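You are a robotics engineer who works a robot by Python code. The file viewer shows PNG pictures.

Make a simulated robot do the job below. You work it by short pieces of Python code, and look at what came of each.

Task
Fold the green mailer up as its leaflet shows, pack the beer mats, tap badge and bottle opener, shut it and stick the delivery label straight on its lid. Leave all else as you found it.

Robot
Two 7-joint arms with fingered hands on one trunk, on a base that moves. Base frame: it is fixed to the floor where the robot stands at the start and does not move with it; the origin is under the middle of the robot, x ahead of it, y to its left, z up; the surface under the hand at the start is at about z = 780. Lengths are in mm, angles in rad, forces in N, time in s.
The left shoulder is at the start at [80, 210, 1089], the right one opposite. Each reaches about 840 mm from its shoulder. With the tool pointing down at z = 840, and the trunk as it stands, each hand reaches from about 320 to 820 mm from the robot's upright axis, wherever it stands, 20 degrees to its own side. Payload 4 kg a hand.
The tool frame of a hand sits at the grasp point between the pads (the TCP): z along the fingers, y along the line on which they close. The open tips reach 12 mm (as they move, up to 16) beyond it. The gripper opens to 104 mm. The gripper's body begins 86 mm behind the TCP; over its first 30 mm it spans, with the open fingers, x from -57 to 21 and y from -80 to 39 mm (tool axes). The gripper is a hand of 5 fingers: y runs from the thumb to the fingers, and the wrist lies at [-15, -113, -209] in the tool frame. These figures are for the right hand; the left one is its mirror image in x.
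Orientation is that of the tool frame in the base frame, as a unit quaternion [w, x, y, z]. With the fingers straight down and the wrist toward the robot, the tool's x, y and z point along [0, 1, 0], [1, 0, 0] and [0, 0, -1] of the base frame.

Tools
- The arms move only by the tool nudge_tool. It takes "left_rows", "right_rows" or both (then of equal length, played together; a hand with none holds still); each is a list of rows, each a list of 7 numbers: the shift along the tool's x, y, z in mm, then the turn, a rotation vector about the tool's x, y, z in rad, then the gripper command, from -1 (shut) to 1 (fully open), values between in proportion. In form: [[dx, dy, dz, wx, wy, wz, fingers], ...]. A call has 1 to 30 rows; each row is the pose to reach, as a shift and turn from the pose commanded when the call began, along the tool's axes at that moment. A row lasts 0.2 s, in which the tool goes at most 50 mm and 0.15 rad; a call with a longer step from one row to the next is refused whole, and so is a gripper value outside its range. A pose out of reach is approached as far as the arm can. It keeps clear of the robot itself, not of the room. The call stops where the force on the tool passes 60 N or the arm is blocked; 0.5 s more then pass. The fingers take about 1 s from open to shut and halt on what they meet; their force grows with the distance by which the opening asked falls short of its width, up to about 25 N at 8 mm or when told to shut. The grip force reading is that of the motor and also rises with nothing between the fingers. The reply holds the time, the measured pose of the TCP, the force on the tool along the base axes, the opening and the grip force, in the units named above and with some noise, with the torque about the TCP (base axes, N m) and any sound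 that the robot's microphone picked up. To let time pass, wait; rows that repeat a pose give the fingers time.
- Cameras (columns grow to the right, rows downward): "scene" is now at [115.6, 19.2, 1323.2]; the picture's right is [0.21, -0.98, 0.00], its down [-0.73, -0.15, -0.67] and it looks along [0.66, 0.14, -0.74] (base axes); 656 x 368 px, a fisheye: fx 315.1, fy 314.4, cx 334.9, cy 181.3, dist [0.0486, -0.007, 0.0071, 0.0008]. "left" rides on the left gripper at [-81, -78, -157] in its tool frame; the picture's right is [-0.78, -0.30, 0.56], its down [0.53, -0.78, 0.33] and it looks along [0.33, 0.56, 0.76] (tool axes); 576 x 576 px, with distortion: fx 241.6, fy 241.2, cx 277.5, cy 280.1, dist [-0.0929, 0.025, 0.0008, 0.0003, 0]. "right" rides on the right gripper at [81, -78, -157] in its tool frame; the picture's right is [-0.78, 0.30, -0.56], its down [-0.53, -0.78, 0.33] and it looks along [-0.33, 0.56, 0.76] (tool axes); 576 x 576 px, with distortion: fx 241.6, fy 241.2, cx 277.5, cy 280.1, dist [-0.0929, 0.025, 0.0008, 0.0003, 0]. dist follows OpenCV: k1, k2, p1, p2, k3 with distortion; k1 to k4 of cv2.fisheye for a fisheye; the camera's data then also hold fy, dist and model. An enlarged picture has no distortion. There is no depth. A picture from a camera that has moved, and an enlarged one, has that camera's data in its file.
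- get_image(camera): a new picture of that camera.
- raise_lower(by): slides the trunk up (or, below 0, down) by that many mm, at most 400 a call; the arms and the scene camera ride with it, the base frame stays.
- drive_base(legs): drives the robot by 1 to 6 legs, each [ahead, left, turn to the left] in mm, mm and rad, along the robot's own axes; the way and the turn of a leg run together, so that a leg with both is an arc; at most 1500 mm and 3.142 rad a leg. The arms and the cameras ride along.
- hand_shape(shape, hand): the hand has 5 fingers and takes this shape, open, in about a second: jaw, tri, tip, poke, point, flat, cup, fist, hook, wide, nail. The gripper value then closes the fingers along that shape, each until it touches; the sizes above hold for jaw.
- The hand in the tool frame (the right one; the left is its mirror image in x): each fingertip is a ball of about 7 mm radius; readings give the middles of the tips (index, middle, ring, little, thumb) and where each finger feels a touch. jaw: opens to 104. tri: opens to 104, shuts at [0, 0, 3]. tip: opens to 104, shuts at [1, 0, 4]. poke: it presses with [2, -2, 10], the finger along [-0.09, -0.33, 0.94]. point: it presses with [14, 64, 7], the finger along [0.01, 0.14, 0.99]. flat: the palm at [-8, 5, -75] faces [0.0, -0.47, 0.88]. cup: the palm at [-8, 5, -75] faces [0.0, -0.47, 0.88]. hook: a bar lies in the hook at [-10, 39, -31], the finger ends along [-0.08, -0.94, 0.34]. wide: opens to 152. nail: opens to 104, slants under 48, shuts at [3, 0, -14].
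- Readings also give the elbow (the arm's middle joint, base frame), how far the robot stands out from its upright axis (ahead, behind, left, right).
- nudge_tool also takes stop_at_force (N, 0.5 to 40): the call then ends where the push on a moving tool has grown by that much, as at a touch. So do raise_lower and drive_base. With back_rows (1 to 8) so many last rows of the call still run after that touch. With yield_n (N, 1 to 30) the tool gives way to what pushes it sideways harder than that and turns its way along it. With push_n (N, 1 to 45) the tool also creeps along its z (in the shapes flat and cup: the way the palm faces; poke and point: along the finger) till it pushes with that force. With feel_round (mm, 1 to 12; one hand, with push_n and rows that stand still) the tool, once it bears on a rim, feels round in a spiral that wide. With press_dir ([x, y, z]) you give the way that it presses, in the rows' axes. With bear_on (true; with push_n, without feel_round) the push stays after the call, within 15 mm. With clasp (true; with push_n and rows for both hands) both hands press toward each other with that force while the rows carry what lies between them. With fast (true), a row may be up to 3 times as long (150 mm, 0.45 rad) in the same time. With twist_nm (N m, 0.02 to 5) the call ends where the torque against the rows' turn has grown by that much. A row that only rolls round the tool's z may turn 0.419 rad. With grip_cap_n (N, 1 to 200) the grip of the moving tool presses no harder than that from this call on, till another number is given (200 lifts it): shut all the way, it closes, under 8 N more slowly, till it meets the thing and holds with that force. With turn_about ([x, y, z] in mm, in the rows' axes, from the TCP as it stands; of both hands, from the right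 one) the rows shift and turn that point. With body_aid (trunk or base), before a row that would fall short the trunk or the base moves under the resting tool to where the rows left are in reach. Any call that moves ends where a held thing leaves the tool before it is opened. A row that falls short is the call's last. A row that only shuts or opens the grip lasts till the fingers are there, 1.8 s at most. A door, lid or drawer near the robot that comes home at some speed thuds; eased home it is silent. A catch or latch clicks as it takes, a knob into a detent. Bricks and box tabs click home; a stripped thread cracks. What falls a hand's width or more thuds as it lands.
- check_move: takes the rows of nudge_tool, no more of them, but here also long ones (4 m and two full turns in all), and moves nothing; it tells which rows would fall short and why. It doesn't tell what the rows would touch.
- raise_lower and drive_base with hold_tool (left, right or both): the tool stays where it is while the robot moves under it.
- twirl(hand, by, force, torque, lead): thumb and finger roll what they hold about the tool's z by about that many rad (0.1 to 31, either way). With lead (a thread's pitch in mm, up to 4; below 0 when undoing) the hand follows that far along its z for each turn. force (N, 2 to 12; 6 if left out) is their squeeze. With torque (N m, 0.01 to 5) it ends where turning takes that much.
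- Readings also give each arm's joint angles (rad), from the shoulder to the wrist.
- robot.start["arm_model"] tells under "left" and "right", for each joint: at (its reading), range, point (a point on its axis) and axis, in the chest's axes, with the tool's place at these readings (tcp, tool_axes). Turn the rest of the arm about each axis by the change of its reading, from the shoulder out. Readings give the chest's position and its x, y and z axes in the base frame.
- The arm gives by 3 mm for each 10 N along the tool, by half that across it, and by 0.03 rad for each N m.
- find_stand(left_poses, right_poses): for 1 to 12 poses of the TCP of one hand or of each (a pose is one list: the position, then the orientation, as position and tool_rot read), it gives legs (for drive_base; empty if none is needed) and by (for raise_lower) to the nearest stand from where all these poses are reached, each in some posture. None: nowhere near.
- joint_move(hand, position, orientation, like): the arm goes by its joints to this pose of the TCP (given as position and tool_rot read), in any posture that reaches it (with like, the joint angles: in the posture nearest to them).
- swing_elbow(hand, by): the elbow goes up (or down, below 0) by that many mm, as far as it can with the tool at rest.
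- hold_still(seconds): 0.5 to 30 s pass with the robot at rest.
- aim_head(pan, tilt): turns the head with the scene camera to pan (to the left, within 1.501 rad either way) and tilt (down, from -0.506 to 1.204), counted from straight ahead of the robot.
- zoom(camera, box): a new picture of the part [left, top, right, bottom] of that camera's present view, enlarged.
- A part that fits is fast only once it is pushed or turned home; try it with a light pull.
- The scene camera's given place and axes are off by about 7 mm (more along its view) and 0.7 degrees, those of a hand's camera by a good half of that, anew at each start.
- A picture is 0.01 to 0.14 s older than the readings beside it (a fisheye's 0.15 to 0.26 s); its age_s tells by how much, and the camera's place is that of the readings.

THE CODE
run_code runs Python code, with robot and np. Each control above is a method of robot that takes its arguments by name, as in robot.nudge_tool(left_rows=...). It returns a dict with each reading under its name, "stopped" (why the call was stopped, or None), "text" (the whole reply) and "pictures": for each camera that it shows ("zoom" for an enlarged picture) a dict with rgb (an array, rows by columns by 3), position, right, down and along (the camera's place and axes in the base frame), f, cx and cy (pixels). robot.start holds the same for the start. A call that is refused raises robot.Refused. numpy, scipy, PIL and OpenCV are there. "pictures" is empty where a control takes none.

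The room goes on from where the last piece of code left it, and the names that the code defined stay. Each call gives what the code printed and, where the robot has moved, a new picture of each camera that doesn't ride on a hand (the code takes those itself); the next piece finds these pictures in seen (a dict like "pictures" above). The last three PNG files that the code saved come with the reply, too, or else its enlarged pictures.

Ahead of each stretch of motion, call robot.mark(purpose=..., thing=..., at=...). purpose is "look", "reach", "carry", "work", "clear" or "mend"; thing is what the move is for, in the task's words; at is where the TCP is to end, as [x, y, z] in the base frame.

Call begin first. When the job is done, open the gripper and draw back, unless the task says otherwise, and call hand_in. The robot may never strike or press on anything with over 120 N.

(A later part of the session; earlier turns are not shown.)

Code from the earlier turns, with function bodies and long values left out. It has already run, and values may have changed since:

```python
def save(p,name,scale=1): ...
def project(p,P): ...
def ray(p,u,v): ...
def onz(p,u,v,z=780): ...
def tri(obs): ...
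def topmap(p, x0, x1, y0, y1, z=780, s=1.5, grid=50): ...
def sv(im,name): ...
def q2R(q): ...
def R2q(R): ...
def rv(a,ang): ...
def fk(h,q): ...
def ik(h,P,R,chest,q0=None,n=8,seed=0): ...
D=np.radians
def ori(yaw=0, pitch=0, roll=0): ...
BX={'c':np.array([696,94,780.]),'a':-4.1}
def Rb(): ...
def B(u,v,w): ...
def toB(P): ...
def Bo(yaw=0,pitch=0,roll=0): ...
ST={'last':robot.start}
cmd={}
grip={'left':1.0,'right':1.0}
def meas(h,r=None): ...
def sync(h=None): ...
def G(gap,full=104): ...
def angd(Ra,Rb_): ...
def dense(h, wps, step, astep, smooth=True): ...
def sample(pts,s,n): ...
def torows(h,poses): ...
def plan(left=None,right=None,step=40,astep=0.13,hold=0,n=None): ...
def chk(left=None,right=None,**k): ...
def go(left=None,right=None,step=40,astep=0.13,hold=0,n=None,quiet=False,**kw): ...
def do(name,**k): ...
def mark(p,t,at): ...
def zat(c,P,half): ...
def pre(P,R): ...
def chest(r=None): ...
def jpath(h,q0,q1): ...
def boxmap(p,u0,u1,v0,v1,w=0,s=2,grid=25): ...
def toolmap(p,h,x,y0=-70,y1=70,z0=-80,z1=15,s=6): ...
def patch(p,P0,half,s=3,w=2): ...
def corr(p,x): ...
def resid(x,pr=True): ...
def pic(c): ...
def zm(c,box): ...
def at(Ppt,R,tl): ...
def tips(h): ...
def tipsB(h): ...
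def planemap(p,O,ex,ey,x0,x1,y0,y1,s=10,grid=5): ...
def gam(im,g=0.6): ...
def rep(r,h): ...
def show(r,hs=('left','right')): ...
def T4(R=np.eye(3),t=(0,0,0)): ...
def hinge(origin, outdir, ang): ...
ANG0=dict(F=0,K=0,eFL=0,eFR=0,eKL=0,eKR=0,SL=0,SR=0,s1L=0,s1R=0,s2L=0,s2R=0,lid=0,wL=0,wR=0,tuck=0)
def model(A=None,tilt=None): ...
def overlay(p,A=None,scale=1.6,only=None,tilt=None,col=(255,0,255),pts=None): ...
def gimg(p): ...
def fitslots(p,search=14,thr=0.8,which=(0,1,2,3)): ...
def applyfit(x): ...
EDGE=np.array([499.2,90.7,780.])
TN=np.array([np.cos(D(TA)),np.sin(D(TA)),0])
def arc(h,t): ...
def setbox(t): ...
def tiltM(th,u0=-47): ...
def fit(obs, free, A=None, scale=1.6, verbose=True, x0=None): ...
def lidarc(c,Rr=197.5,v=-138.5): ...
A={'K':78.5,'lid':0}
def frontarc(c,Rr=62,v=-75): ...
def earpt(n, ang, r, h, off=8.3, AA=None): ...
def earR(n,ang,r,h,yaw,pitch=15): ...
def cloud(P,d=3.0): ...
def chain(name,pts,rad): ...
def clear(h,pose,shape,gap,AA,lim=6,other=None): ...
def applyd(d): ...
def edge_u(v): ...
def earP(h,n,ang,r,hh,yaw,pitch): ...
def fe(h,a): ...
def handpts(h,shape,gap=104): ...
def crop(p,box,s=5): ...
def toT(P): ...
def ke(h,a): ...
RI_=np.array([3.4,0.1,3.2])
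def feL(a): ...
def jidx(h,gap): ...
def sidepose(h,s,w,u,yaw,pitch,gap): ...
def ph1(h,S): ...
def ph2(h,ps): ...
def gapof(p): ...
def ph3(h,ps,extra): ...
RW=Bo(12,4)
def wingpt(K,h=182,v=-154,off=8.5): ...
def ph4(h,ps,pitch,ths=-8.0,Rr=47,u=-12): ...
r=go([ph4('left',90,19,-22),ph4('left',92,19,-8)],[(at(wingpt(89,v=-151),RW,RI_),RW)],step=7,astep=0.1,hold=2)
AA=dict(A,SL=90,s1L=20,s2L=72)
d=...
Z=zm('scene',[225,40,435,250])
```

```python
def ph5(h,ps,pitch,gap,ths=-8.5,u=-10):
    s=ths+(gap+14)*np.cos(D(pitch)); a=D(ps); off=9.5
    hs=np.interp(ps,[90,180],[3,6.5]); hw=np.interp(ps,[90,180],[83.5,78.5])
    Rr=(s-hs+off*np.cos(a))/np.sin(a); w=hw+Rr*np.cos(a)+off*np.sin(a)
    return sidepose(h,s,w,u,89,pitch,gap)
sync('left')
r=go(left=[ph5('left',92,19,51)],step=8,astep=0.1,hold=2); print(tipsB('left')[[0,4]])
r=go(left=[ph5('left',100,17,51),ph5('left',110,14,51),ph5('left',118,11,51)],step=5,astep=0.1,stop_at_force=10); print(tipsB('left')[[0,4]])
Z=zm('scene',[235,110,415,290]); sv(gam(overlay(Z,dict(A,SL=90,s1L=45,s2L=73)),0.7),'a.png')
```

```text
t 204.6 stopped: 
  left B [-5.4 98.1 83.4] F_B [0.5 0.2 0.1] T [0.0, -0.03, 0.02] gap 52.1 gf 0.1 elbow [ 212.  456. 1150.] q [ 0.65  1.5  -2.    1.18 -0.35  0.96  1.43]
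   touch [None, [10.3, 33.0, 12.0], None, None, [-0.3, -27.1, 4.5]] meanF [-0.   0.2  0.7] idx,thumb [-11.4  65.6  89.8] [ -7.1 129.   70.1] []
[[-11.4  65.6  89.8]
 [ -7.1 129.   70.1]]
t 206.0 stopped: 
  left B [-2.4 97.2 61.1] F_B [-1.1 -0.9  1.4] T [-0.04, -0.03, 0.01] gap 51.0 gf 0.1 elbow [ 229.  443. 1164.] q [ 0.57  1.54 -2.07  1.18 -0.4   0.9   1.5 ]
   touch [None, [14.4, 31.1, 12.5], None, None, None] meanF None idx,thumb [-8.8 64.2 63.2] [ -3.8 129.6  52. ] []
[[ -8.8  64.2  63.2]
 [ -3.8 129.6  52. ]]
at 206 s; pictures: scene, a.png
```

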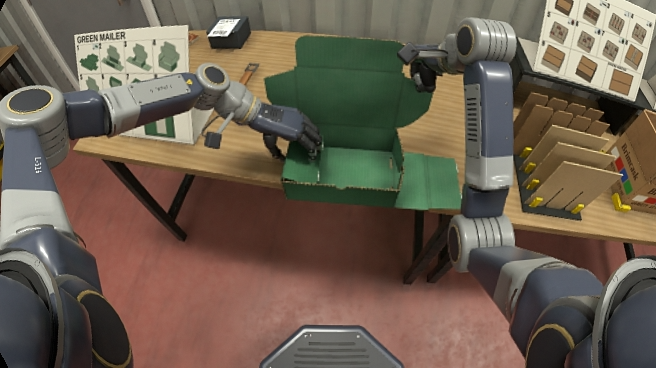

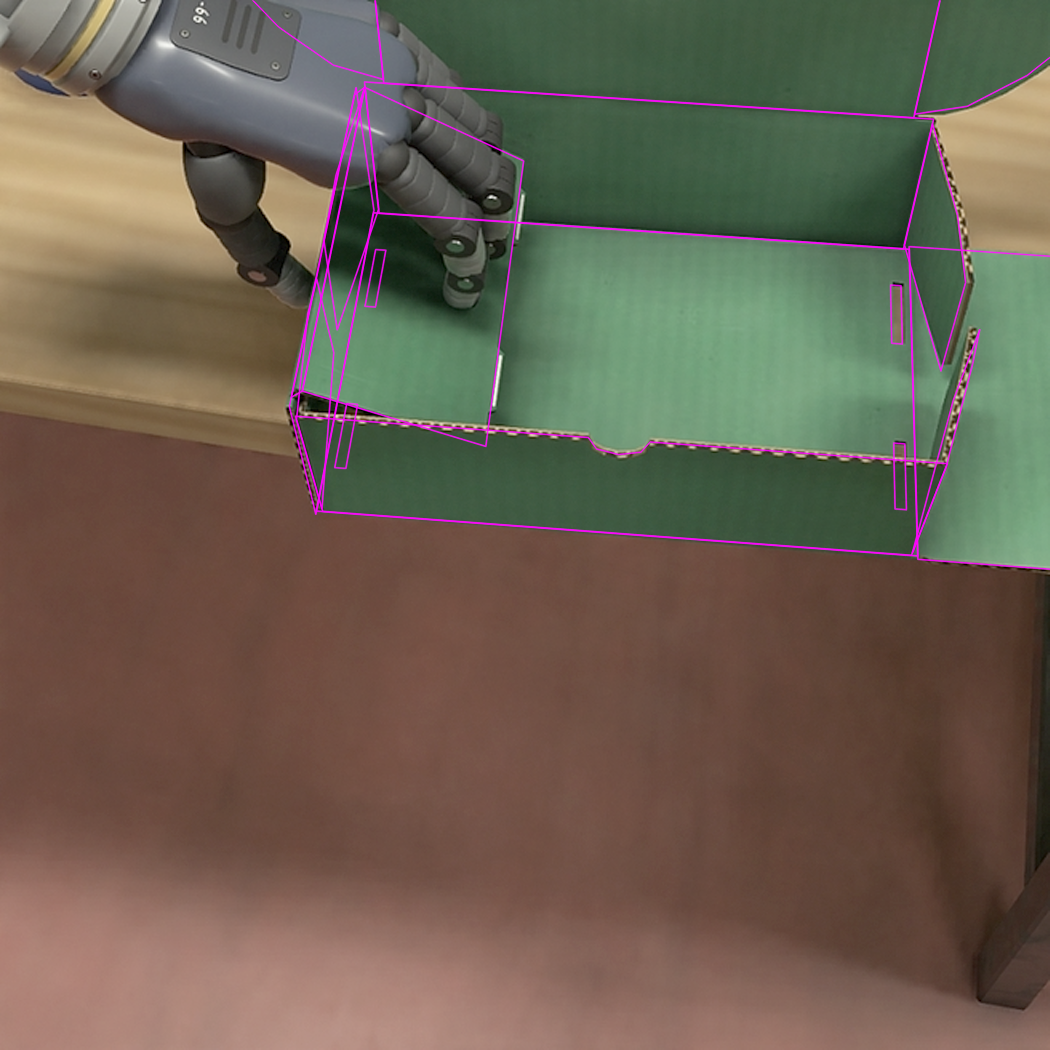

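```python
r=go(left=[ph5('left',129,6,51)],step=6,astep=0.1,quiet=True)
W=[ph4('left',ps,pt,Rr=rr,u=-10) for ps,pt,rr in [(138,4,56),(148,2,52),(160,0,50),(170,0,50),(180,0,50)]]
r=go(left=W+[(None,None,-1)],n=10,hold=3); print(tipsB('left')); print([l for l in r['text'].split('\n')][-3:])
AA=dict(A,SL=90,s1L=90,s2L=90)
Z=zm('scene',[235,110,415,290]); sv(gam(overlay(Z,AA),0.7),'a.png')
save(zat('scene',B(0,110,20),30),'b.png',1.5)
```

```text
t 210.2 stopped: 
  left B [ -5.  115.1  32.7] F_B [-0.7  0.3 -0.2] T [0.03, 0.04, -0.1] gap 13.9 gf 24.3 elbow [ 250.  425. 1185.] q [ 0.49  1.6  -2.19  1.18 -0.48  0.82  1.61]
   touch [[-6.5, 8.9, 4.7], [11.5, 9.6, 3.7], None, [42.8, 8.6, -12.6], [-0.5, -3.1, 1.0]] meanF [-0.2  0.3  0.2] idx,thumb [-10.7 102.2  30.4] [ -6.2 123.5  31.3] []
[[-10.7 102.2  30.4]
 [  7.1 100.7  28.9]
 [ 22.1  99.6  33.9]
 [ 37.7 102.4  46.2]
 [ -6.2 123.5  31.3]]
['chest position: [55.0, -28.2, 1162.2]', 'chest axes: [[0.9454, 0.326, -0.0033], [-0.326, 0.9454, -0.0002], [0.003, 0.0013, 1.0]]', 'head pan, tilt: [0.0, 1.0]']
at 210 s; pictures: scene, a.png, b.png
```

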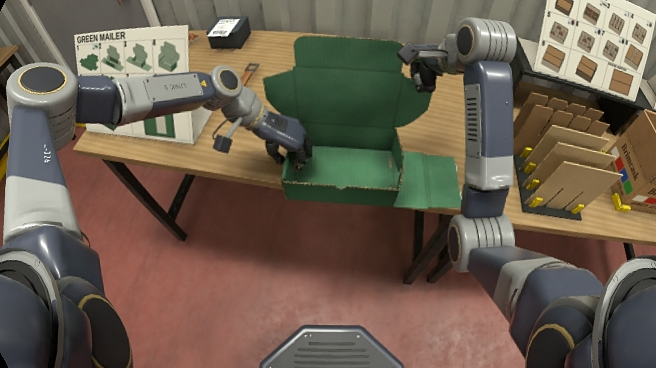

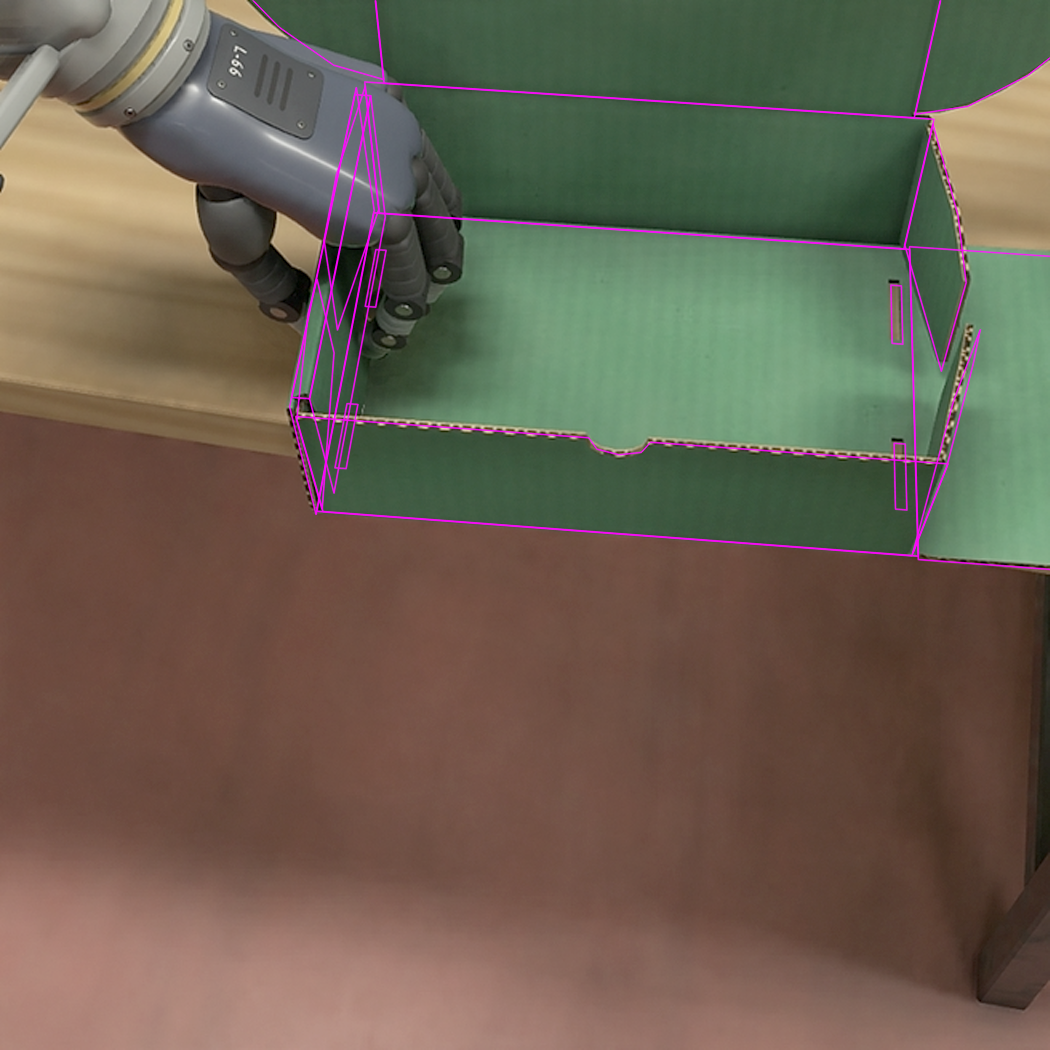

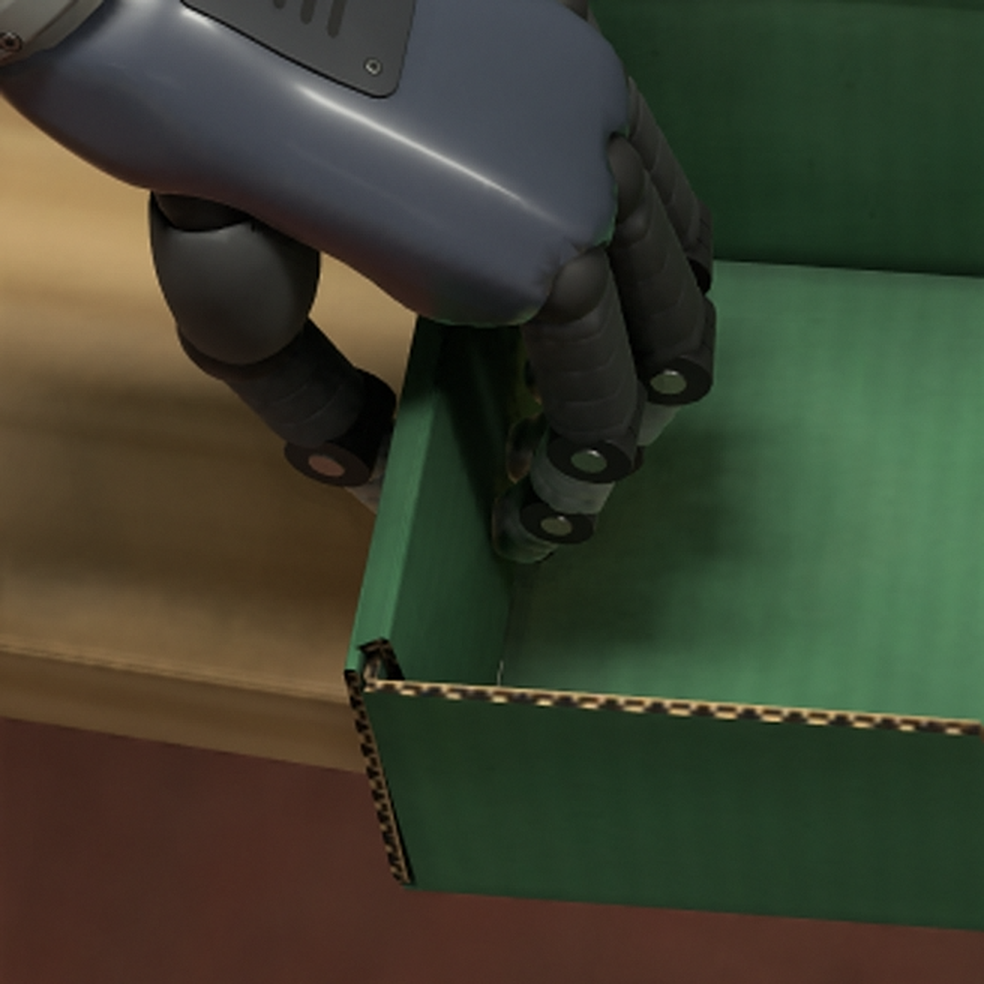

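```python
sync('left'); P,R=cmd['left']
r=go(left=[(None,None,G(22))],n=2,quiet=True)
r=go(left=[(P+Rb()@[0,-1,-18],None)],step=6,stop_at_force=8)
r=go(left=[(None,None,-1)],n=1,hold=3); print(tipsB('left')); print(r['text'][-400:])
save(zat('scene',B(0,110,20),30),'b.png',1.5)
```

```text
t 213.2 stopped: 
  left B [ -3.8 113.6  14.5] F_B [-0.7 -0.1  2.4] T [-0.01, 0.02, -0.01] gap 21.4 gf 3.2 elbow [ 255.  421. 1173.] q [ 0.48  1.56 -2.2   1.15 -0.49  0.81  1.59]
   touch [[-8.3, 14.2, 7.4], None, None, None, [0.0, -8.7, 2.5]] meanF None idx,thumb [-8.4 97.  11.9] [ -3.9 128.6  12.7] []
t 214.4 stopped: 
  left B [ -3.7 113.2  14.1] F_B [-0.1  0.   2.6] T [-0.06, -0.01, -0.01] gap 10.9 gf 24.8 elbow [ 252.  423. 1170.] q [ 0.48  1.55 -2.2   1.15 -0.49  0.81  1.59]
   touch [[-8.6, 8.3, 5.4], [12.9, 6.8, 3.5], [27.8, 7.2, -0.3], [42.2, 7.8, -13.0], [-0.5, -3.0, 1.1]] meanF [-0.3  0.4  2.2] idx,thumb [ -9.9 101.9  11. ] [ -4.5 121.1  12.8] []
[[ -9.9 101.9  11. ]
 [  7.9 101.2  11.1]
 [ 25.3 101.5  14.4]
 [ 38.6 101.6  26.2]
 [ -4.5 121.1  12.8]]
, -1.632, -0.082]
right_elbow: [390.0, -163.8, 941.6]
left joints allow a turn about the tool's z of: [5.585, -0.698]
trunk travel left (down, up): [-538.0, 302.0]
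robot x, y, heading: [50.7, -31.6, 0.336]
stands out: [644.0, 270.0, 439.0, 285.0]
chest position: [54.8, -28.3, 1162.3]
chest axes: [[0.9454, 0.326, -0.0031], [-0.326, 0.9454, -0.0002], [0.0028, 0.0012, 1.0]]
head pan, tilt: [0.0, 1.0]
at 214 s; pictures: scene, b.png
```

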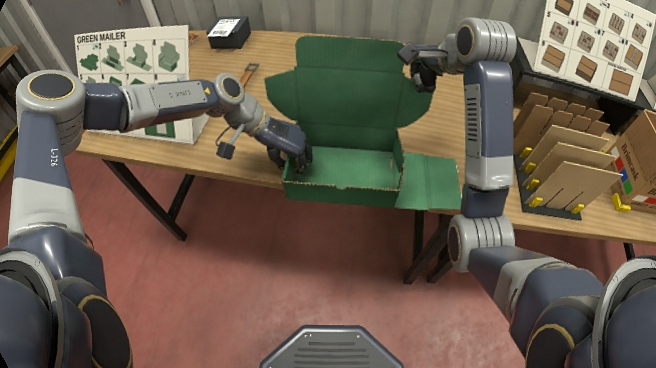

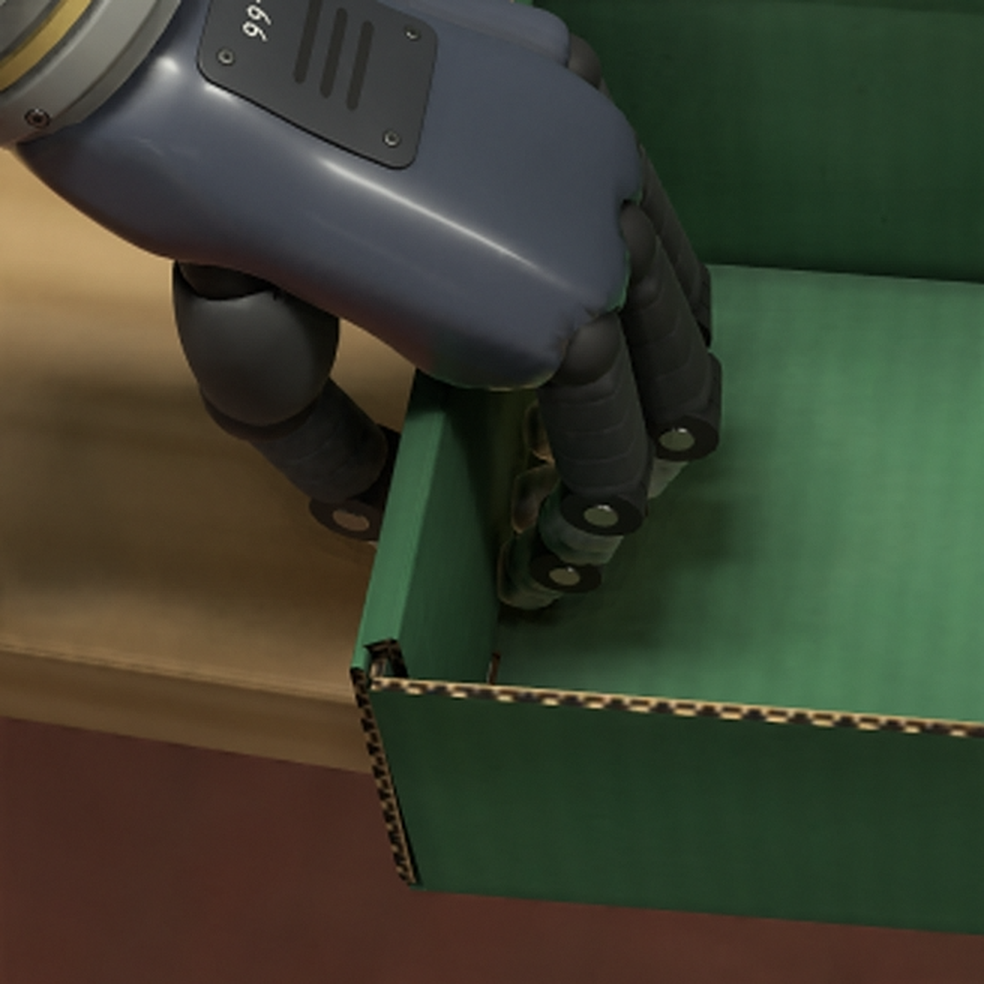

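```python
print(ST['last']['text'])
print(list(ST['last'].keys()))
print(A, BX)
import inspect
p=pic('scene'); save(p,'s.png',1.6)
pl=pic('left'); save(pl,'l.png',1.4)
pr=pic('right'); save(pr,'r.png',1.4)
```

```text
t: 214.4
left_position: [509.8, 226.2, 794.1]
left_tool_rot: [0.004, 0.991, 0.137, 0.001]
left_force: [-0.1, 0.0, 2.6]
left_mean force: [-0.37, 0.31, 2.25]
left_torque: [-0.06, -0.01, -0.01]
left_finger_gap: 10.9
left_grasp_force: 24.8
left_shape: jaw
left_fingertips: [[-6.3, 11.2, 3.2], [11.5, 12.1, 3.1], [28.9, 12.1, -0.2], [42.2, 12.3, -12.0], [-0.6, -7.9, 1.2]]
left_touch: [[-8.6, 8.3, 5.4], [12.9, 6.8, 3.5], [27.8, 7.2, -0.3], [42.2, 7.8, -13.0], [-0.5, -3.0, 1.1]]
left_joint angles: [0.48, 1.555, -2.196, 1.145, -0.49, 0.81, 1.587]
left_elbow: [252.0, 423.1, 1170.0]
right_position: [674.5, 5.9, 963.1]
right_tool_rot: [0.021, 0.488, 0.872, 0.033]
right_force: [-0.3, 0.1, -0.5]
right_mean force: [0.09, -0.07, 0.11]
right_torque: [0.01, -0.02, -0.02]
right_finger_gap: 0.0
right_grasp_force: 0.1
right_shape: poke
right_fingertips: [[3.0, 1.0, 2.9], [-9.2, -3.6, -47.5], [-25.1, -6.8, -55.3], [-37.3, -9.1, -62.3], [5.6, -3.3, -40.3]]
right_joint angles: [0.112, 0.791, -0.155, 1.578, 0.225, -1.632, -0.082]
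right_elbow: [390.0, -163.8, 941.6]
left joints allow a turn about the tool's z of: [5.585, -0.698]
trunk travel left (down, up): [-538.0, 302.0]
robot x, y, heading: [50.7, -31.6, 0.336]
stands out: [644.0, 270.0, 439.0, 285.0]
chest position: [54.8, -28.3, 1162.3]
chest axes: [[0.9454, 0.326, -0.0031], [-0.326, 0.9454, -0.0002], [0.0028, 0.0012, 1.0]]
head pan, tilt: [0.0, 1.0]
['stopped', 'text', 't', 'left_position', 'left_tool_rot', 'left_force', 'left_mean force', 'left_torque', 'left_finger_gap', 'left_grasp_force', 'left_shape', 'left_fingertips', 'left_touch', 'left_joint angles', 'left_elbow', 'right_position', 'right_tool_rot', 'right_force', 'right_mean force', 'right_torque', 'right_finger_gap', 'right_grasp_force', 'right_shape', 'right_fingertips', 'right_joint angles', 'right_elbow', "left joints allow a turn about the tool's z of", 'trunk travel left (down, up)', 'robot x, y, heading', 'stands out', 'chest position', 'chest axes', 'head pan, tilt', 'pictures']
{'K': 85.1, 'lid': 0.8, 'F': 86.7, 'eFR': 76, 'eKR': 80, 'eFL': 85, 'eKL': 85, 'SL': 90, 's1L': 29.8, 's2L': 63.8} {'c': array([542.6, 117.8, 780. ]), 'a': np.float64(14.931938934864604)}
at 214 s; pictures: s.png, l.png, r.png
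```

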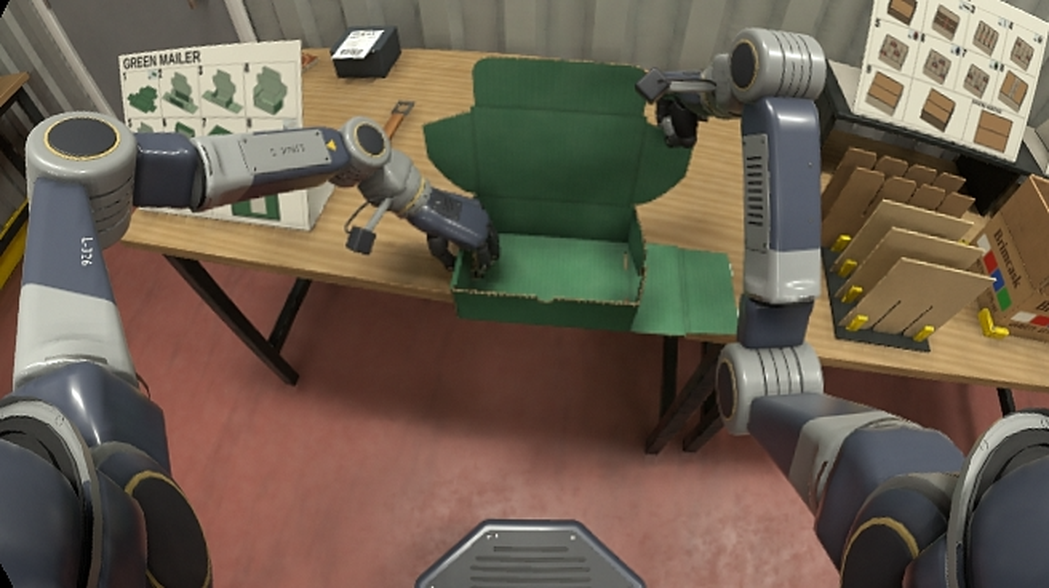

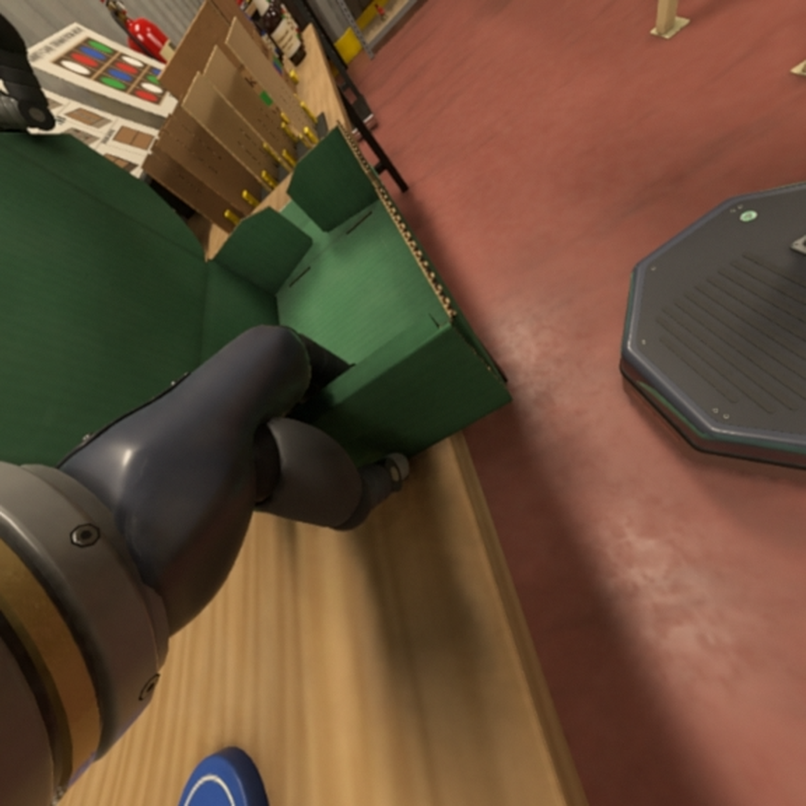

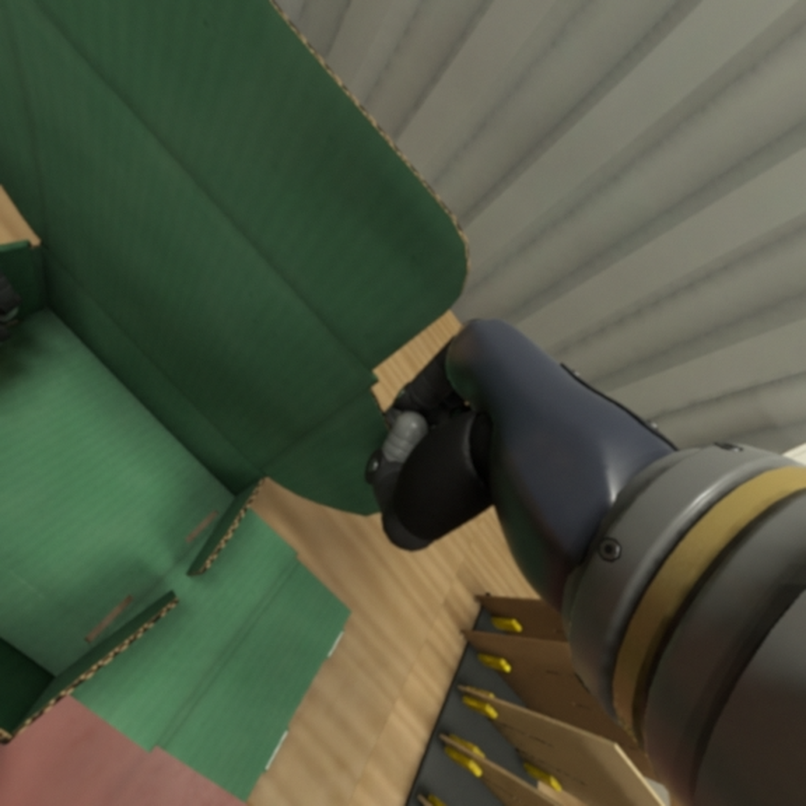

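```python
z=zat('scene',B(0,105,20),28); save(z,'z1.png',1.0)
z2=zat('left',B(-45,110,10),60); save(z2,'z2.png',1.0)
z3=zm('right',[0,140,110,250]); save(z3,'z3.png',1.0)
```

```text
at 214 s; pictures: z1.png, z2.png, z3.png
```

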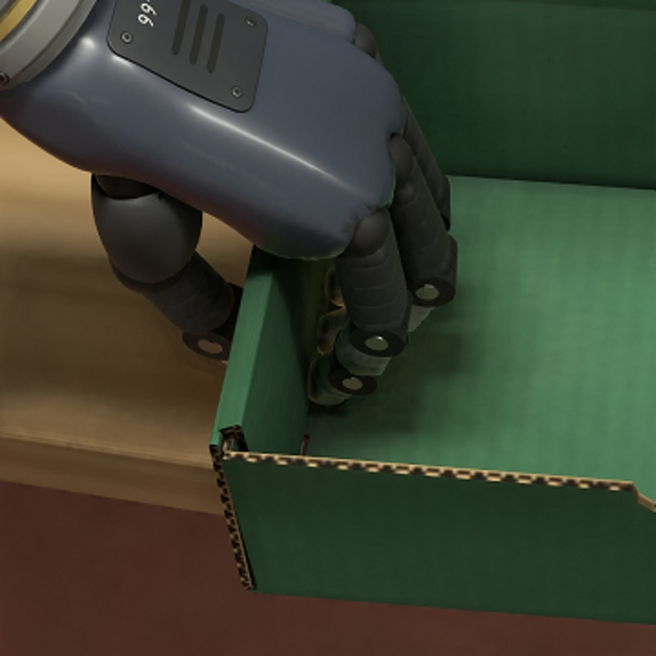

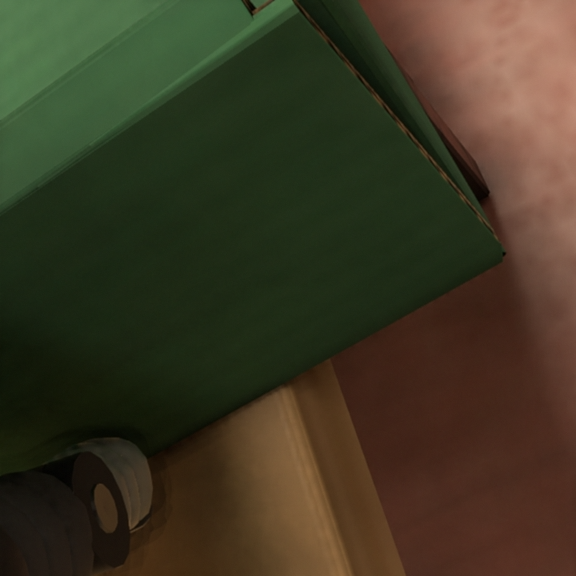

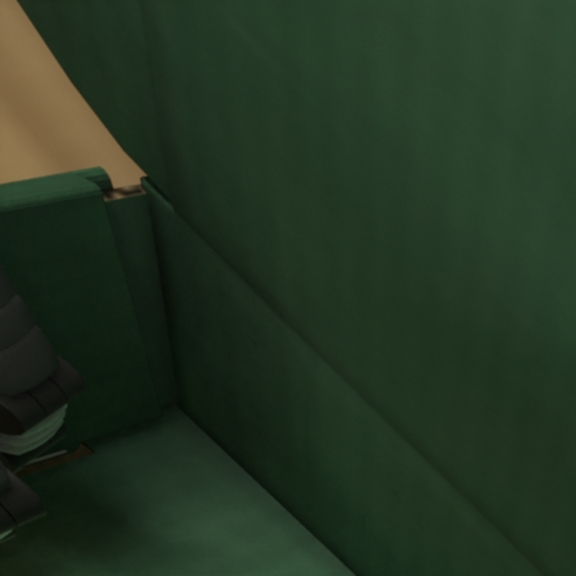

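```python
z3=zm('right',[0,205,48,253]); sv(gam(z3['rgb'],0.55),'z3.png')
p=pic('right')
Z=zat('right',B(0,-112,2),90)
x=fitslots(Z,which=(1,3))
z=zat('scene',B(-40,110,8),16); sv(gam(z['rgb'],0.55),'z1.png')
print(tipsB('left'))
print(ANG0)
```

```text
[]
[[ -9.9 101.9  11. ]
 [  7.9 101.2  11.1]
 [ 25.3 101.5  14.4]
 [ 38.6 101.6  26.2]
 [ -4.5 121.1  12.8]]
{'F': 0, 'K': 0, 'eFL': 0, 'eFR': 0, 'eKL': 0, 'eKR': 0, 'SL': 0, 'SR': 0, 's1L': 0, 's1R': 0, 's2L': 0, 's2R': 0, 'lid': 0, 'wL': 0, 'wR': 0, 'tuck': 0}
at 214 s; pictures: z3.png, z1.png
```

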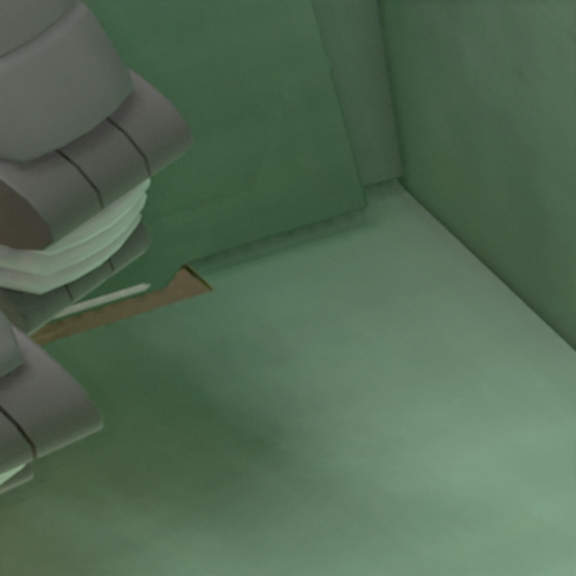

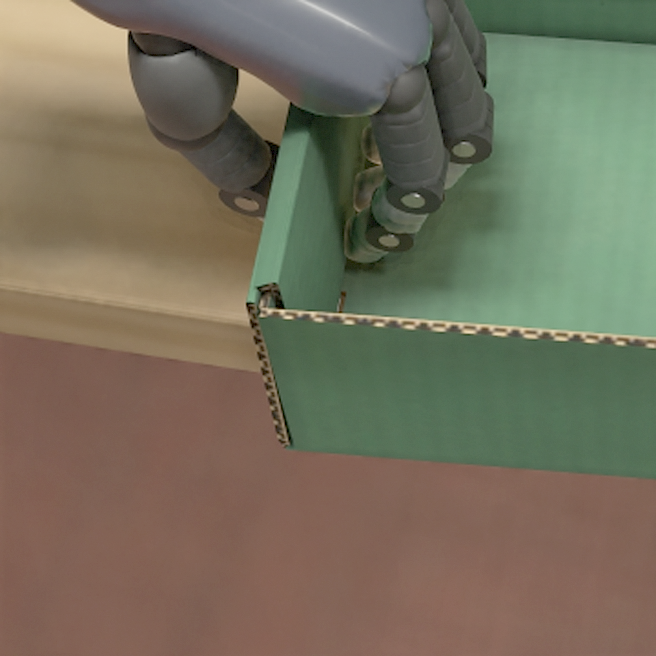

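```python
A.update(s1L=90,s2L=90)
pr=pic('right'); ps=pic('scene')
edge=[EDGE+np.array([-TN[1],TN[0],0])*t for t in range(-700,700,50)]
print(EDGE,TN)
sv(overlay(pr,A,1.6,pts=[e for e in edge if -450<toB(e)[1]<-100]),'r.png')
sv(overlay(ps,A,1.6,pts=edge),'s.png')
pl=pic('left'); sv(overlay(pl,A,1.6,pts=[e for e in edge if -450<toB(e)[1]<250]),'l.png')
```

```text
[499.2  90.7 780. ] [1.  0.2 0. ]
at 214 s; pictures: r.png, s.png, l.png
```

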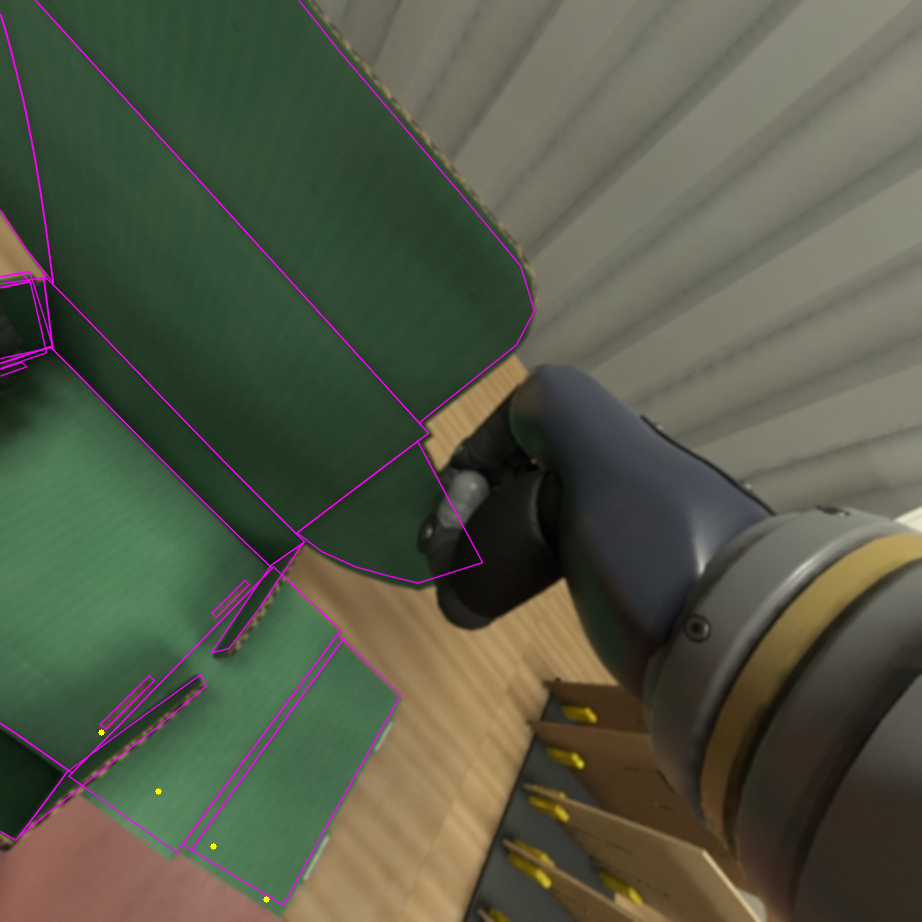

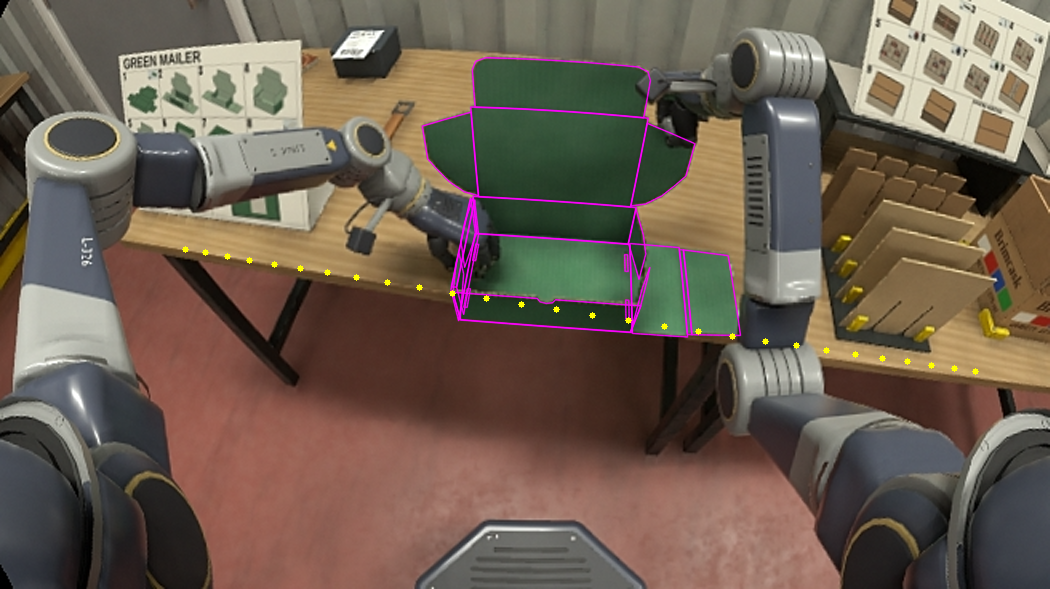

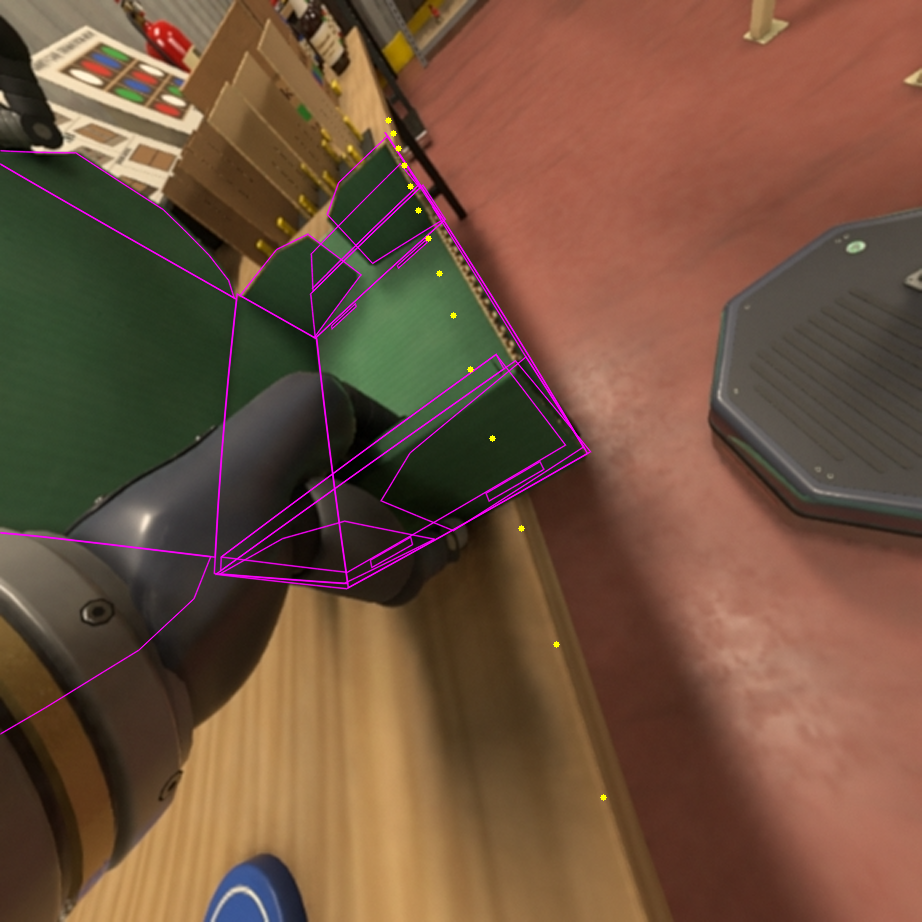

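```python
BX_old=dict(BX)
P0=B(0,113,0); Rz=rv([0,0,1],D(-5.5))
newc=P0+Rz@(BX['c']-P0); newa=BX['a']-5.5
newc=newc-11*np.array([np.cos(D(newa)),np.sin(D(newa)),0])
Lp,LR=cmd['left']; print('left cmd-meas',Lp-meas('left')[0], 'right',cmd['right'][0]-meas('right')[0],grip)
LB=toB(Lp); LRb=Rb().T@LR
Rp,RR=cmd['right']
r_out=(B(104,-215,205),Bo(18,10),grip['right'])
BX.update(c=newc,a=newa)
print([round(edge_u(v),1) for v in (-300,-250,-120,0,120)])
L_new=(B(*LB),Rb()@LRb,-1)
h='right'
ent0=sidepose(h,-185,45,-62,48,42,104)
seq=[ent0,sidepose(h,-175,-12,-60,45,50,104),sidepose(h,-132,-13,-56,45,50,104)]+[ph1(h,S) for S in (5,15,30,45,60,75,90)]+[ph2(h,p) for p in (15,30,45,60,75,90)]+[ph4(h,p,0) for p in (138,160,180)]
mid=(B(10,-290,150),Bo(34,26),grip['right'])
chk(left=[L_new],right=[r_out,mid,ent0],step=40)
chk(right=[r_out,mid]+seq,step=40)
for s in seq[:4]: print(toB(s[0]),clear(h,s[:2],'jaw',104,A))
BX_new=dict(BX); BX.update(BX_old)
```

```text
left cmd-meas [-1.4  0.5  0.6] right [-2.1  1.7  2.9] {'left': np.float64(-1.0), 'right': np.float64(1.0)}
[np.float64(-25.4), np.float64(-25.4), np.float64(-25.4), np.float64(-25.4), np.float64(-25.4)]
every row is in reach
left fingertips at the last pose, as now bent (base frame): [[495.0, 214.0, 790.0], [512.0, 216.0, 790.0], [528.0, 218.0, 794.0], [542.0, 221.0, 805.0], [496.0, 234.0, 792.0]]
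right fingertips at the last pose, as now bent (base frame): [[493.0, -236.0, 781.0], [483.0, -273.0, 815.0], [492.0, -288.0, 819.0], [499.0, -300.0, 823.0], [473.0, -261.0, 811.0]]
every row is in reach
right fingertips at the last pose, as now bent (base frame): [[534.0, -2.0, 807.0], [547.0, -5.0, 857.0], [563.0, -5.0, 865.0], [575.0, -5.0, 872.0], [532.0, -6.0, 851.0]]
[ -88.1 -341.5    8.3] 
[ -84.1 -326.1  -54.7] ring/table:5 lit/table:6
[ -80.1 -283.1  -55.7] idx/s2R:-5 mid/s2R:-8 ring/s2R:-2 ring/table:1 lit/table:2
[ -79.8 -282.3  -38.7] idx/s2R:-6 mid/s2R:-5 ring/s2R:-2 ring/table:3
at 214 s; pictures: scene
```

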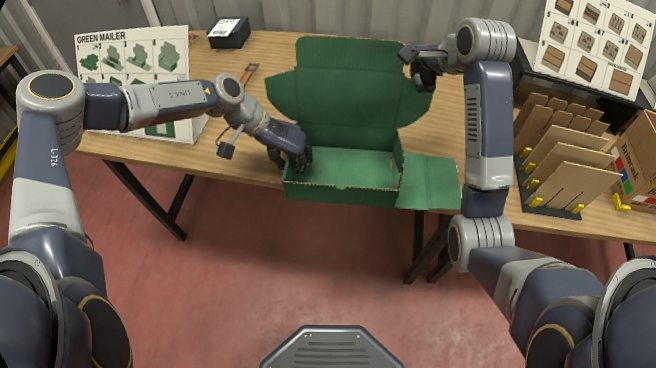

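```python
BX.update(BX_new); BX['c']=B(-3,0,0)
L_new=(B(*LB),Rb()@LRb,-1)
mid=(B(10,-290,150),Bo(34,26),grip['right'])
pre=(B(-60,-335,95),Bo(44,38),grip['right'])
mark('carry','green mailer',L_new[0])
r=go(left=[L_new],right=[r_out,mid,pre],step=36)
mark('reach','green mailer right side wall',sidepose('right',-132,-13,-56,45,50,104)[0])
r=do('hand_shape',shape='jaw',hand='right'); show(r)
ps=pic('scene'); sv(overlay(ps,A,1.6),'s.png')
pr=pic('right'); sv(overlay(pr,A,1.6),'r.png')
pl=pic('left'); sv(overlay(pl,A,1.6),'l.png')
```

```text
!! off right [ 3.7 -6.9 -6.2] 0.013
t 216.8 stopped: 
  left B [ -3.4 113.4  14.3] F_B [ 2.1 -0.1  4.5] T [-0.13, 0.04, 0.07] gap 10.2 gf 25.0 elbow [ 254.  425. 1169.] q [ 0.49  1.55 -2.19  1.16 -0.51  0.86  1.52]
   touch [[-8.3, 9.3, 5.8], [10.9, 6.5, 3.2], None, None, [-0.6, -2.8, 0.5]] meanF None idx,thumb [ -9.5 102.   11.2] [ -5.7 120.2  13.2] []
  right B [ -57.5 -342.4   88.8] F_B [ 0.2 -0.5 -0.4] T [0.0, -0.01, 0.04] gap 0.0 gf 0.0 elbow [ 211. -204.  866.] q [ 0.8   0.11  0.38  1.74  1.33 -1.84 -1.36]
   touch None meanF None idx,thumb [ -57.7 -338.5   87.1] [ -81.5 -357.4  118.3] []
t 217.7 stopped: 
  left B [ -3.5 113.2  14.3] F_B [2.2 0.1 3.7] T [-0.1, 0.02, 0.07] gap 9.6 gf 25.0 elbow [ 254.  425. 1169.] q [ 0.49  1.55 -2.19  1.16 -0.51  0.86  1.52]
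   touch [[-7.8, 8.4, 5.8], [11.5, 5.6, 2.5], None, None, [-1.2, -2.9, 1.0]] meanF None idx,thumb [ -9.9 101.5  11.3] [ -4.3 119.7  12.5] []
  right B [ -57.1 -342.2   88.9] F_B [ 1.4  0.8 -0.2] T [0.0, -0.02, 0.03] gap 94.9 gf 0.0 elbow [ 212. -203.  865.] q [ 0.8   0.12  0.38  1.74  1.33 -1.84 -1.36]
   touch None meanF None idx,thumb [ -26.6 -304.9  122.3] [ -89.7 -372.2   51.9] []
at 218 s; pictures: scene, s.png, r.png, l.png
```

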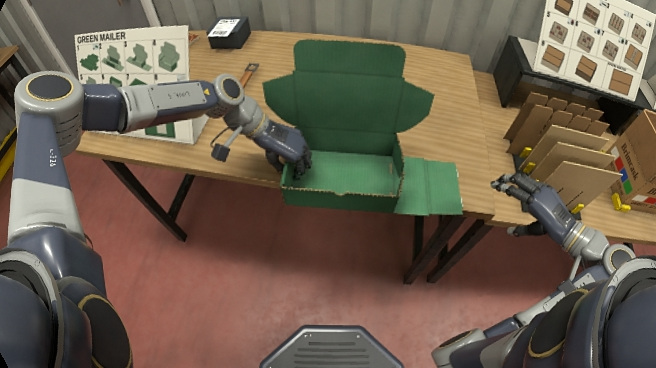

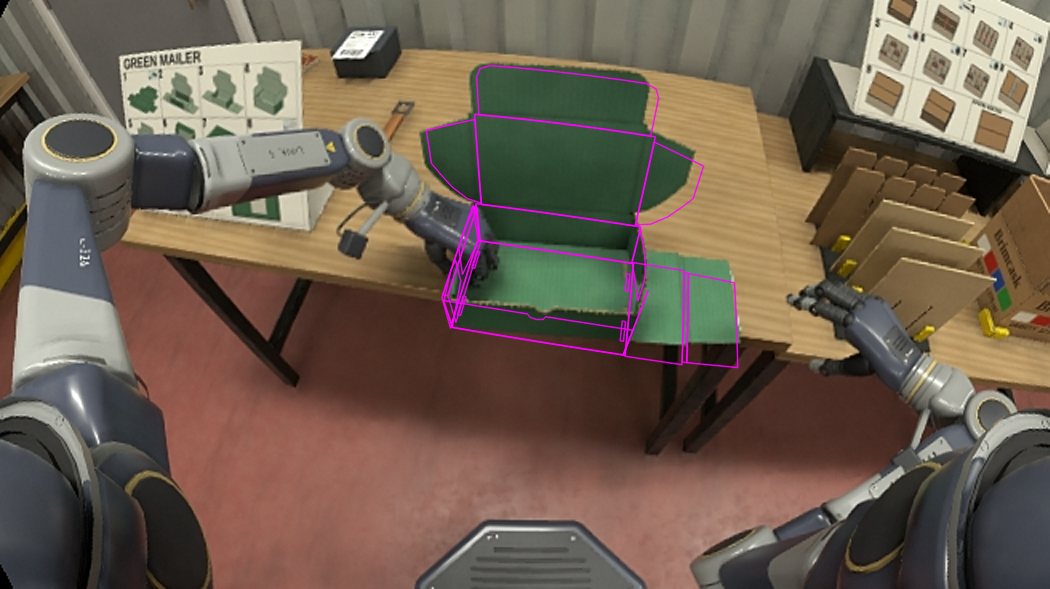

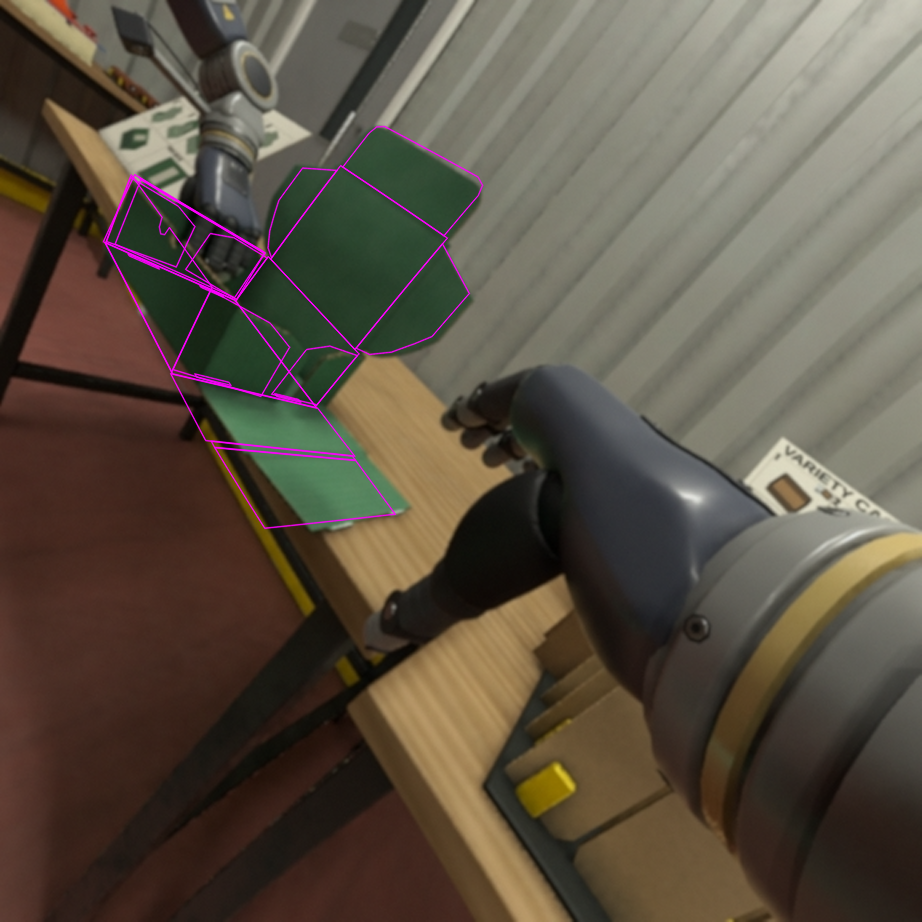

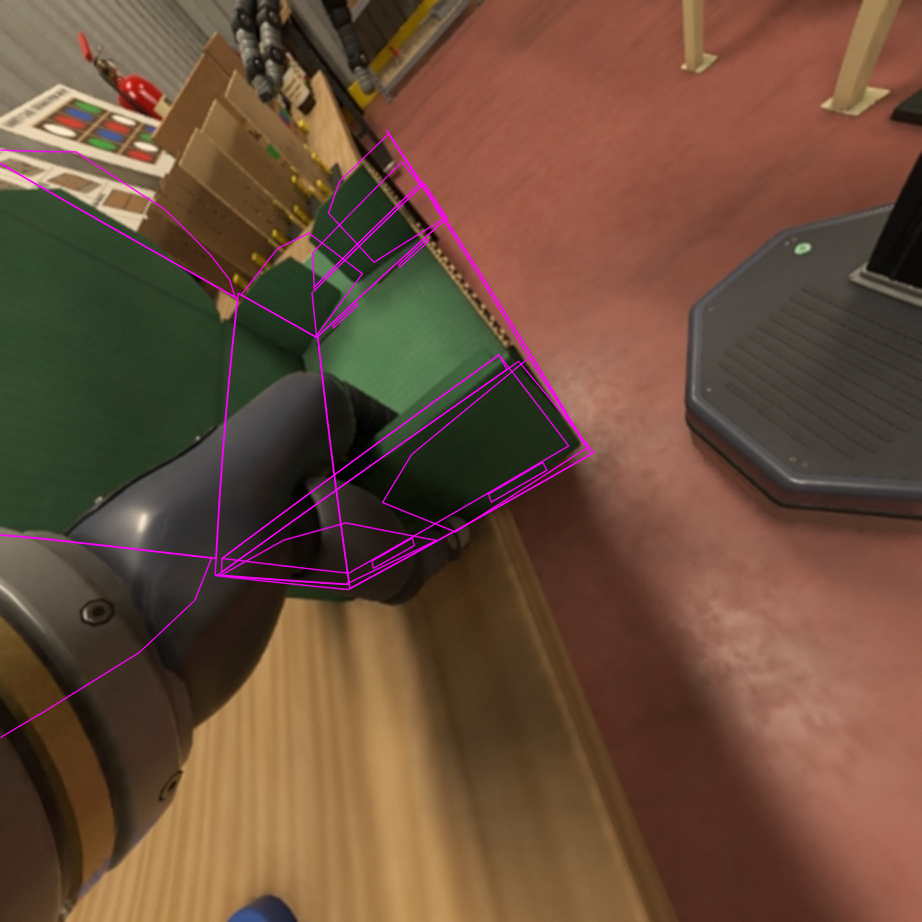

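```python
BX.update(BX_old); BX['c']=B(-13,0,0)
Z=zat('scene',B(0,-180,20),70); sv(overlay(Z,A,1.4),'z1.png')
Zr=zat('right',B(0,-190,20),110); sv(overlay(Zr,A,1.6),'z2.png')
sv(overlay(pic('scene'),A,1.6),'s.png')
```

```text
at 218 s; pictures: z1.png, z2.png, s.png
```

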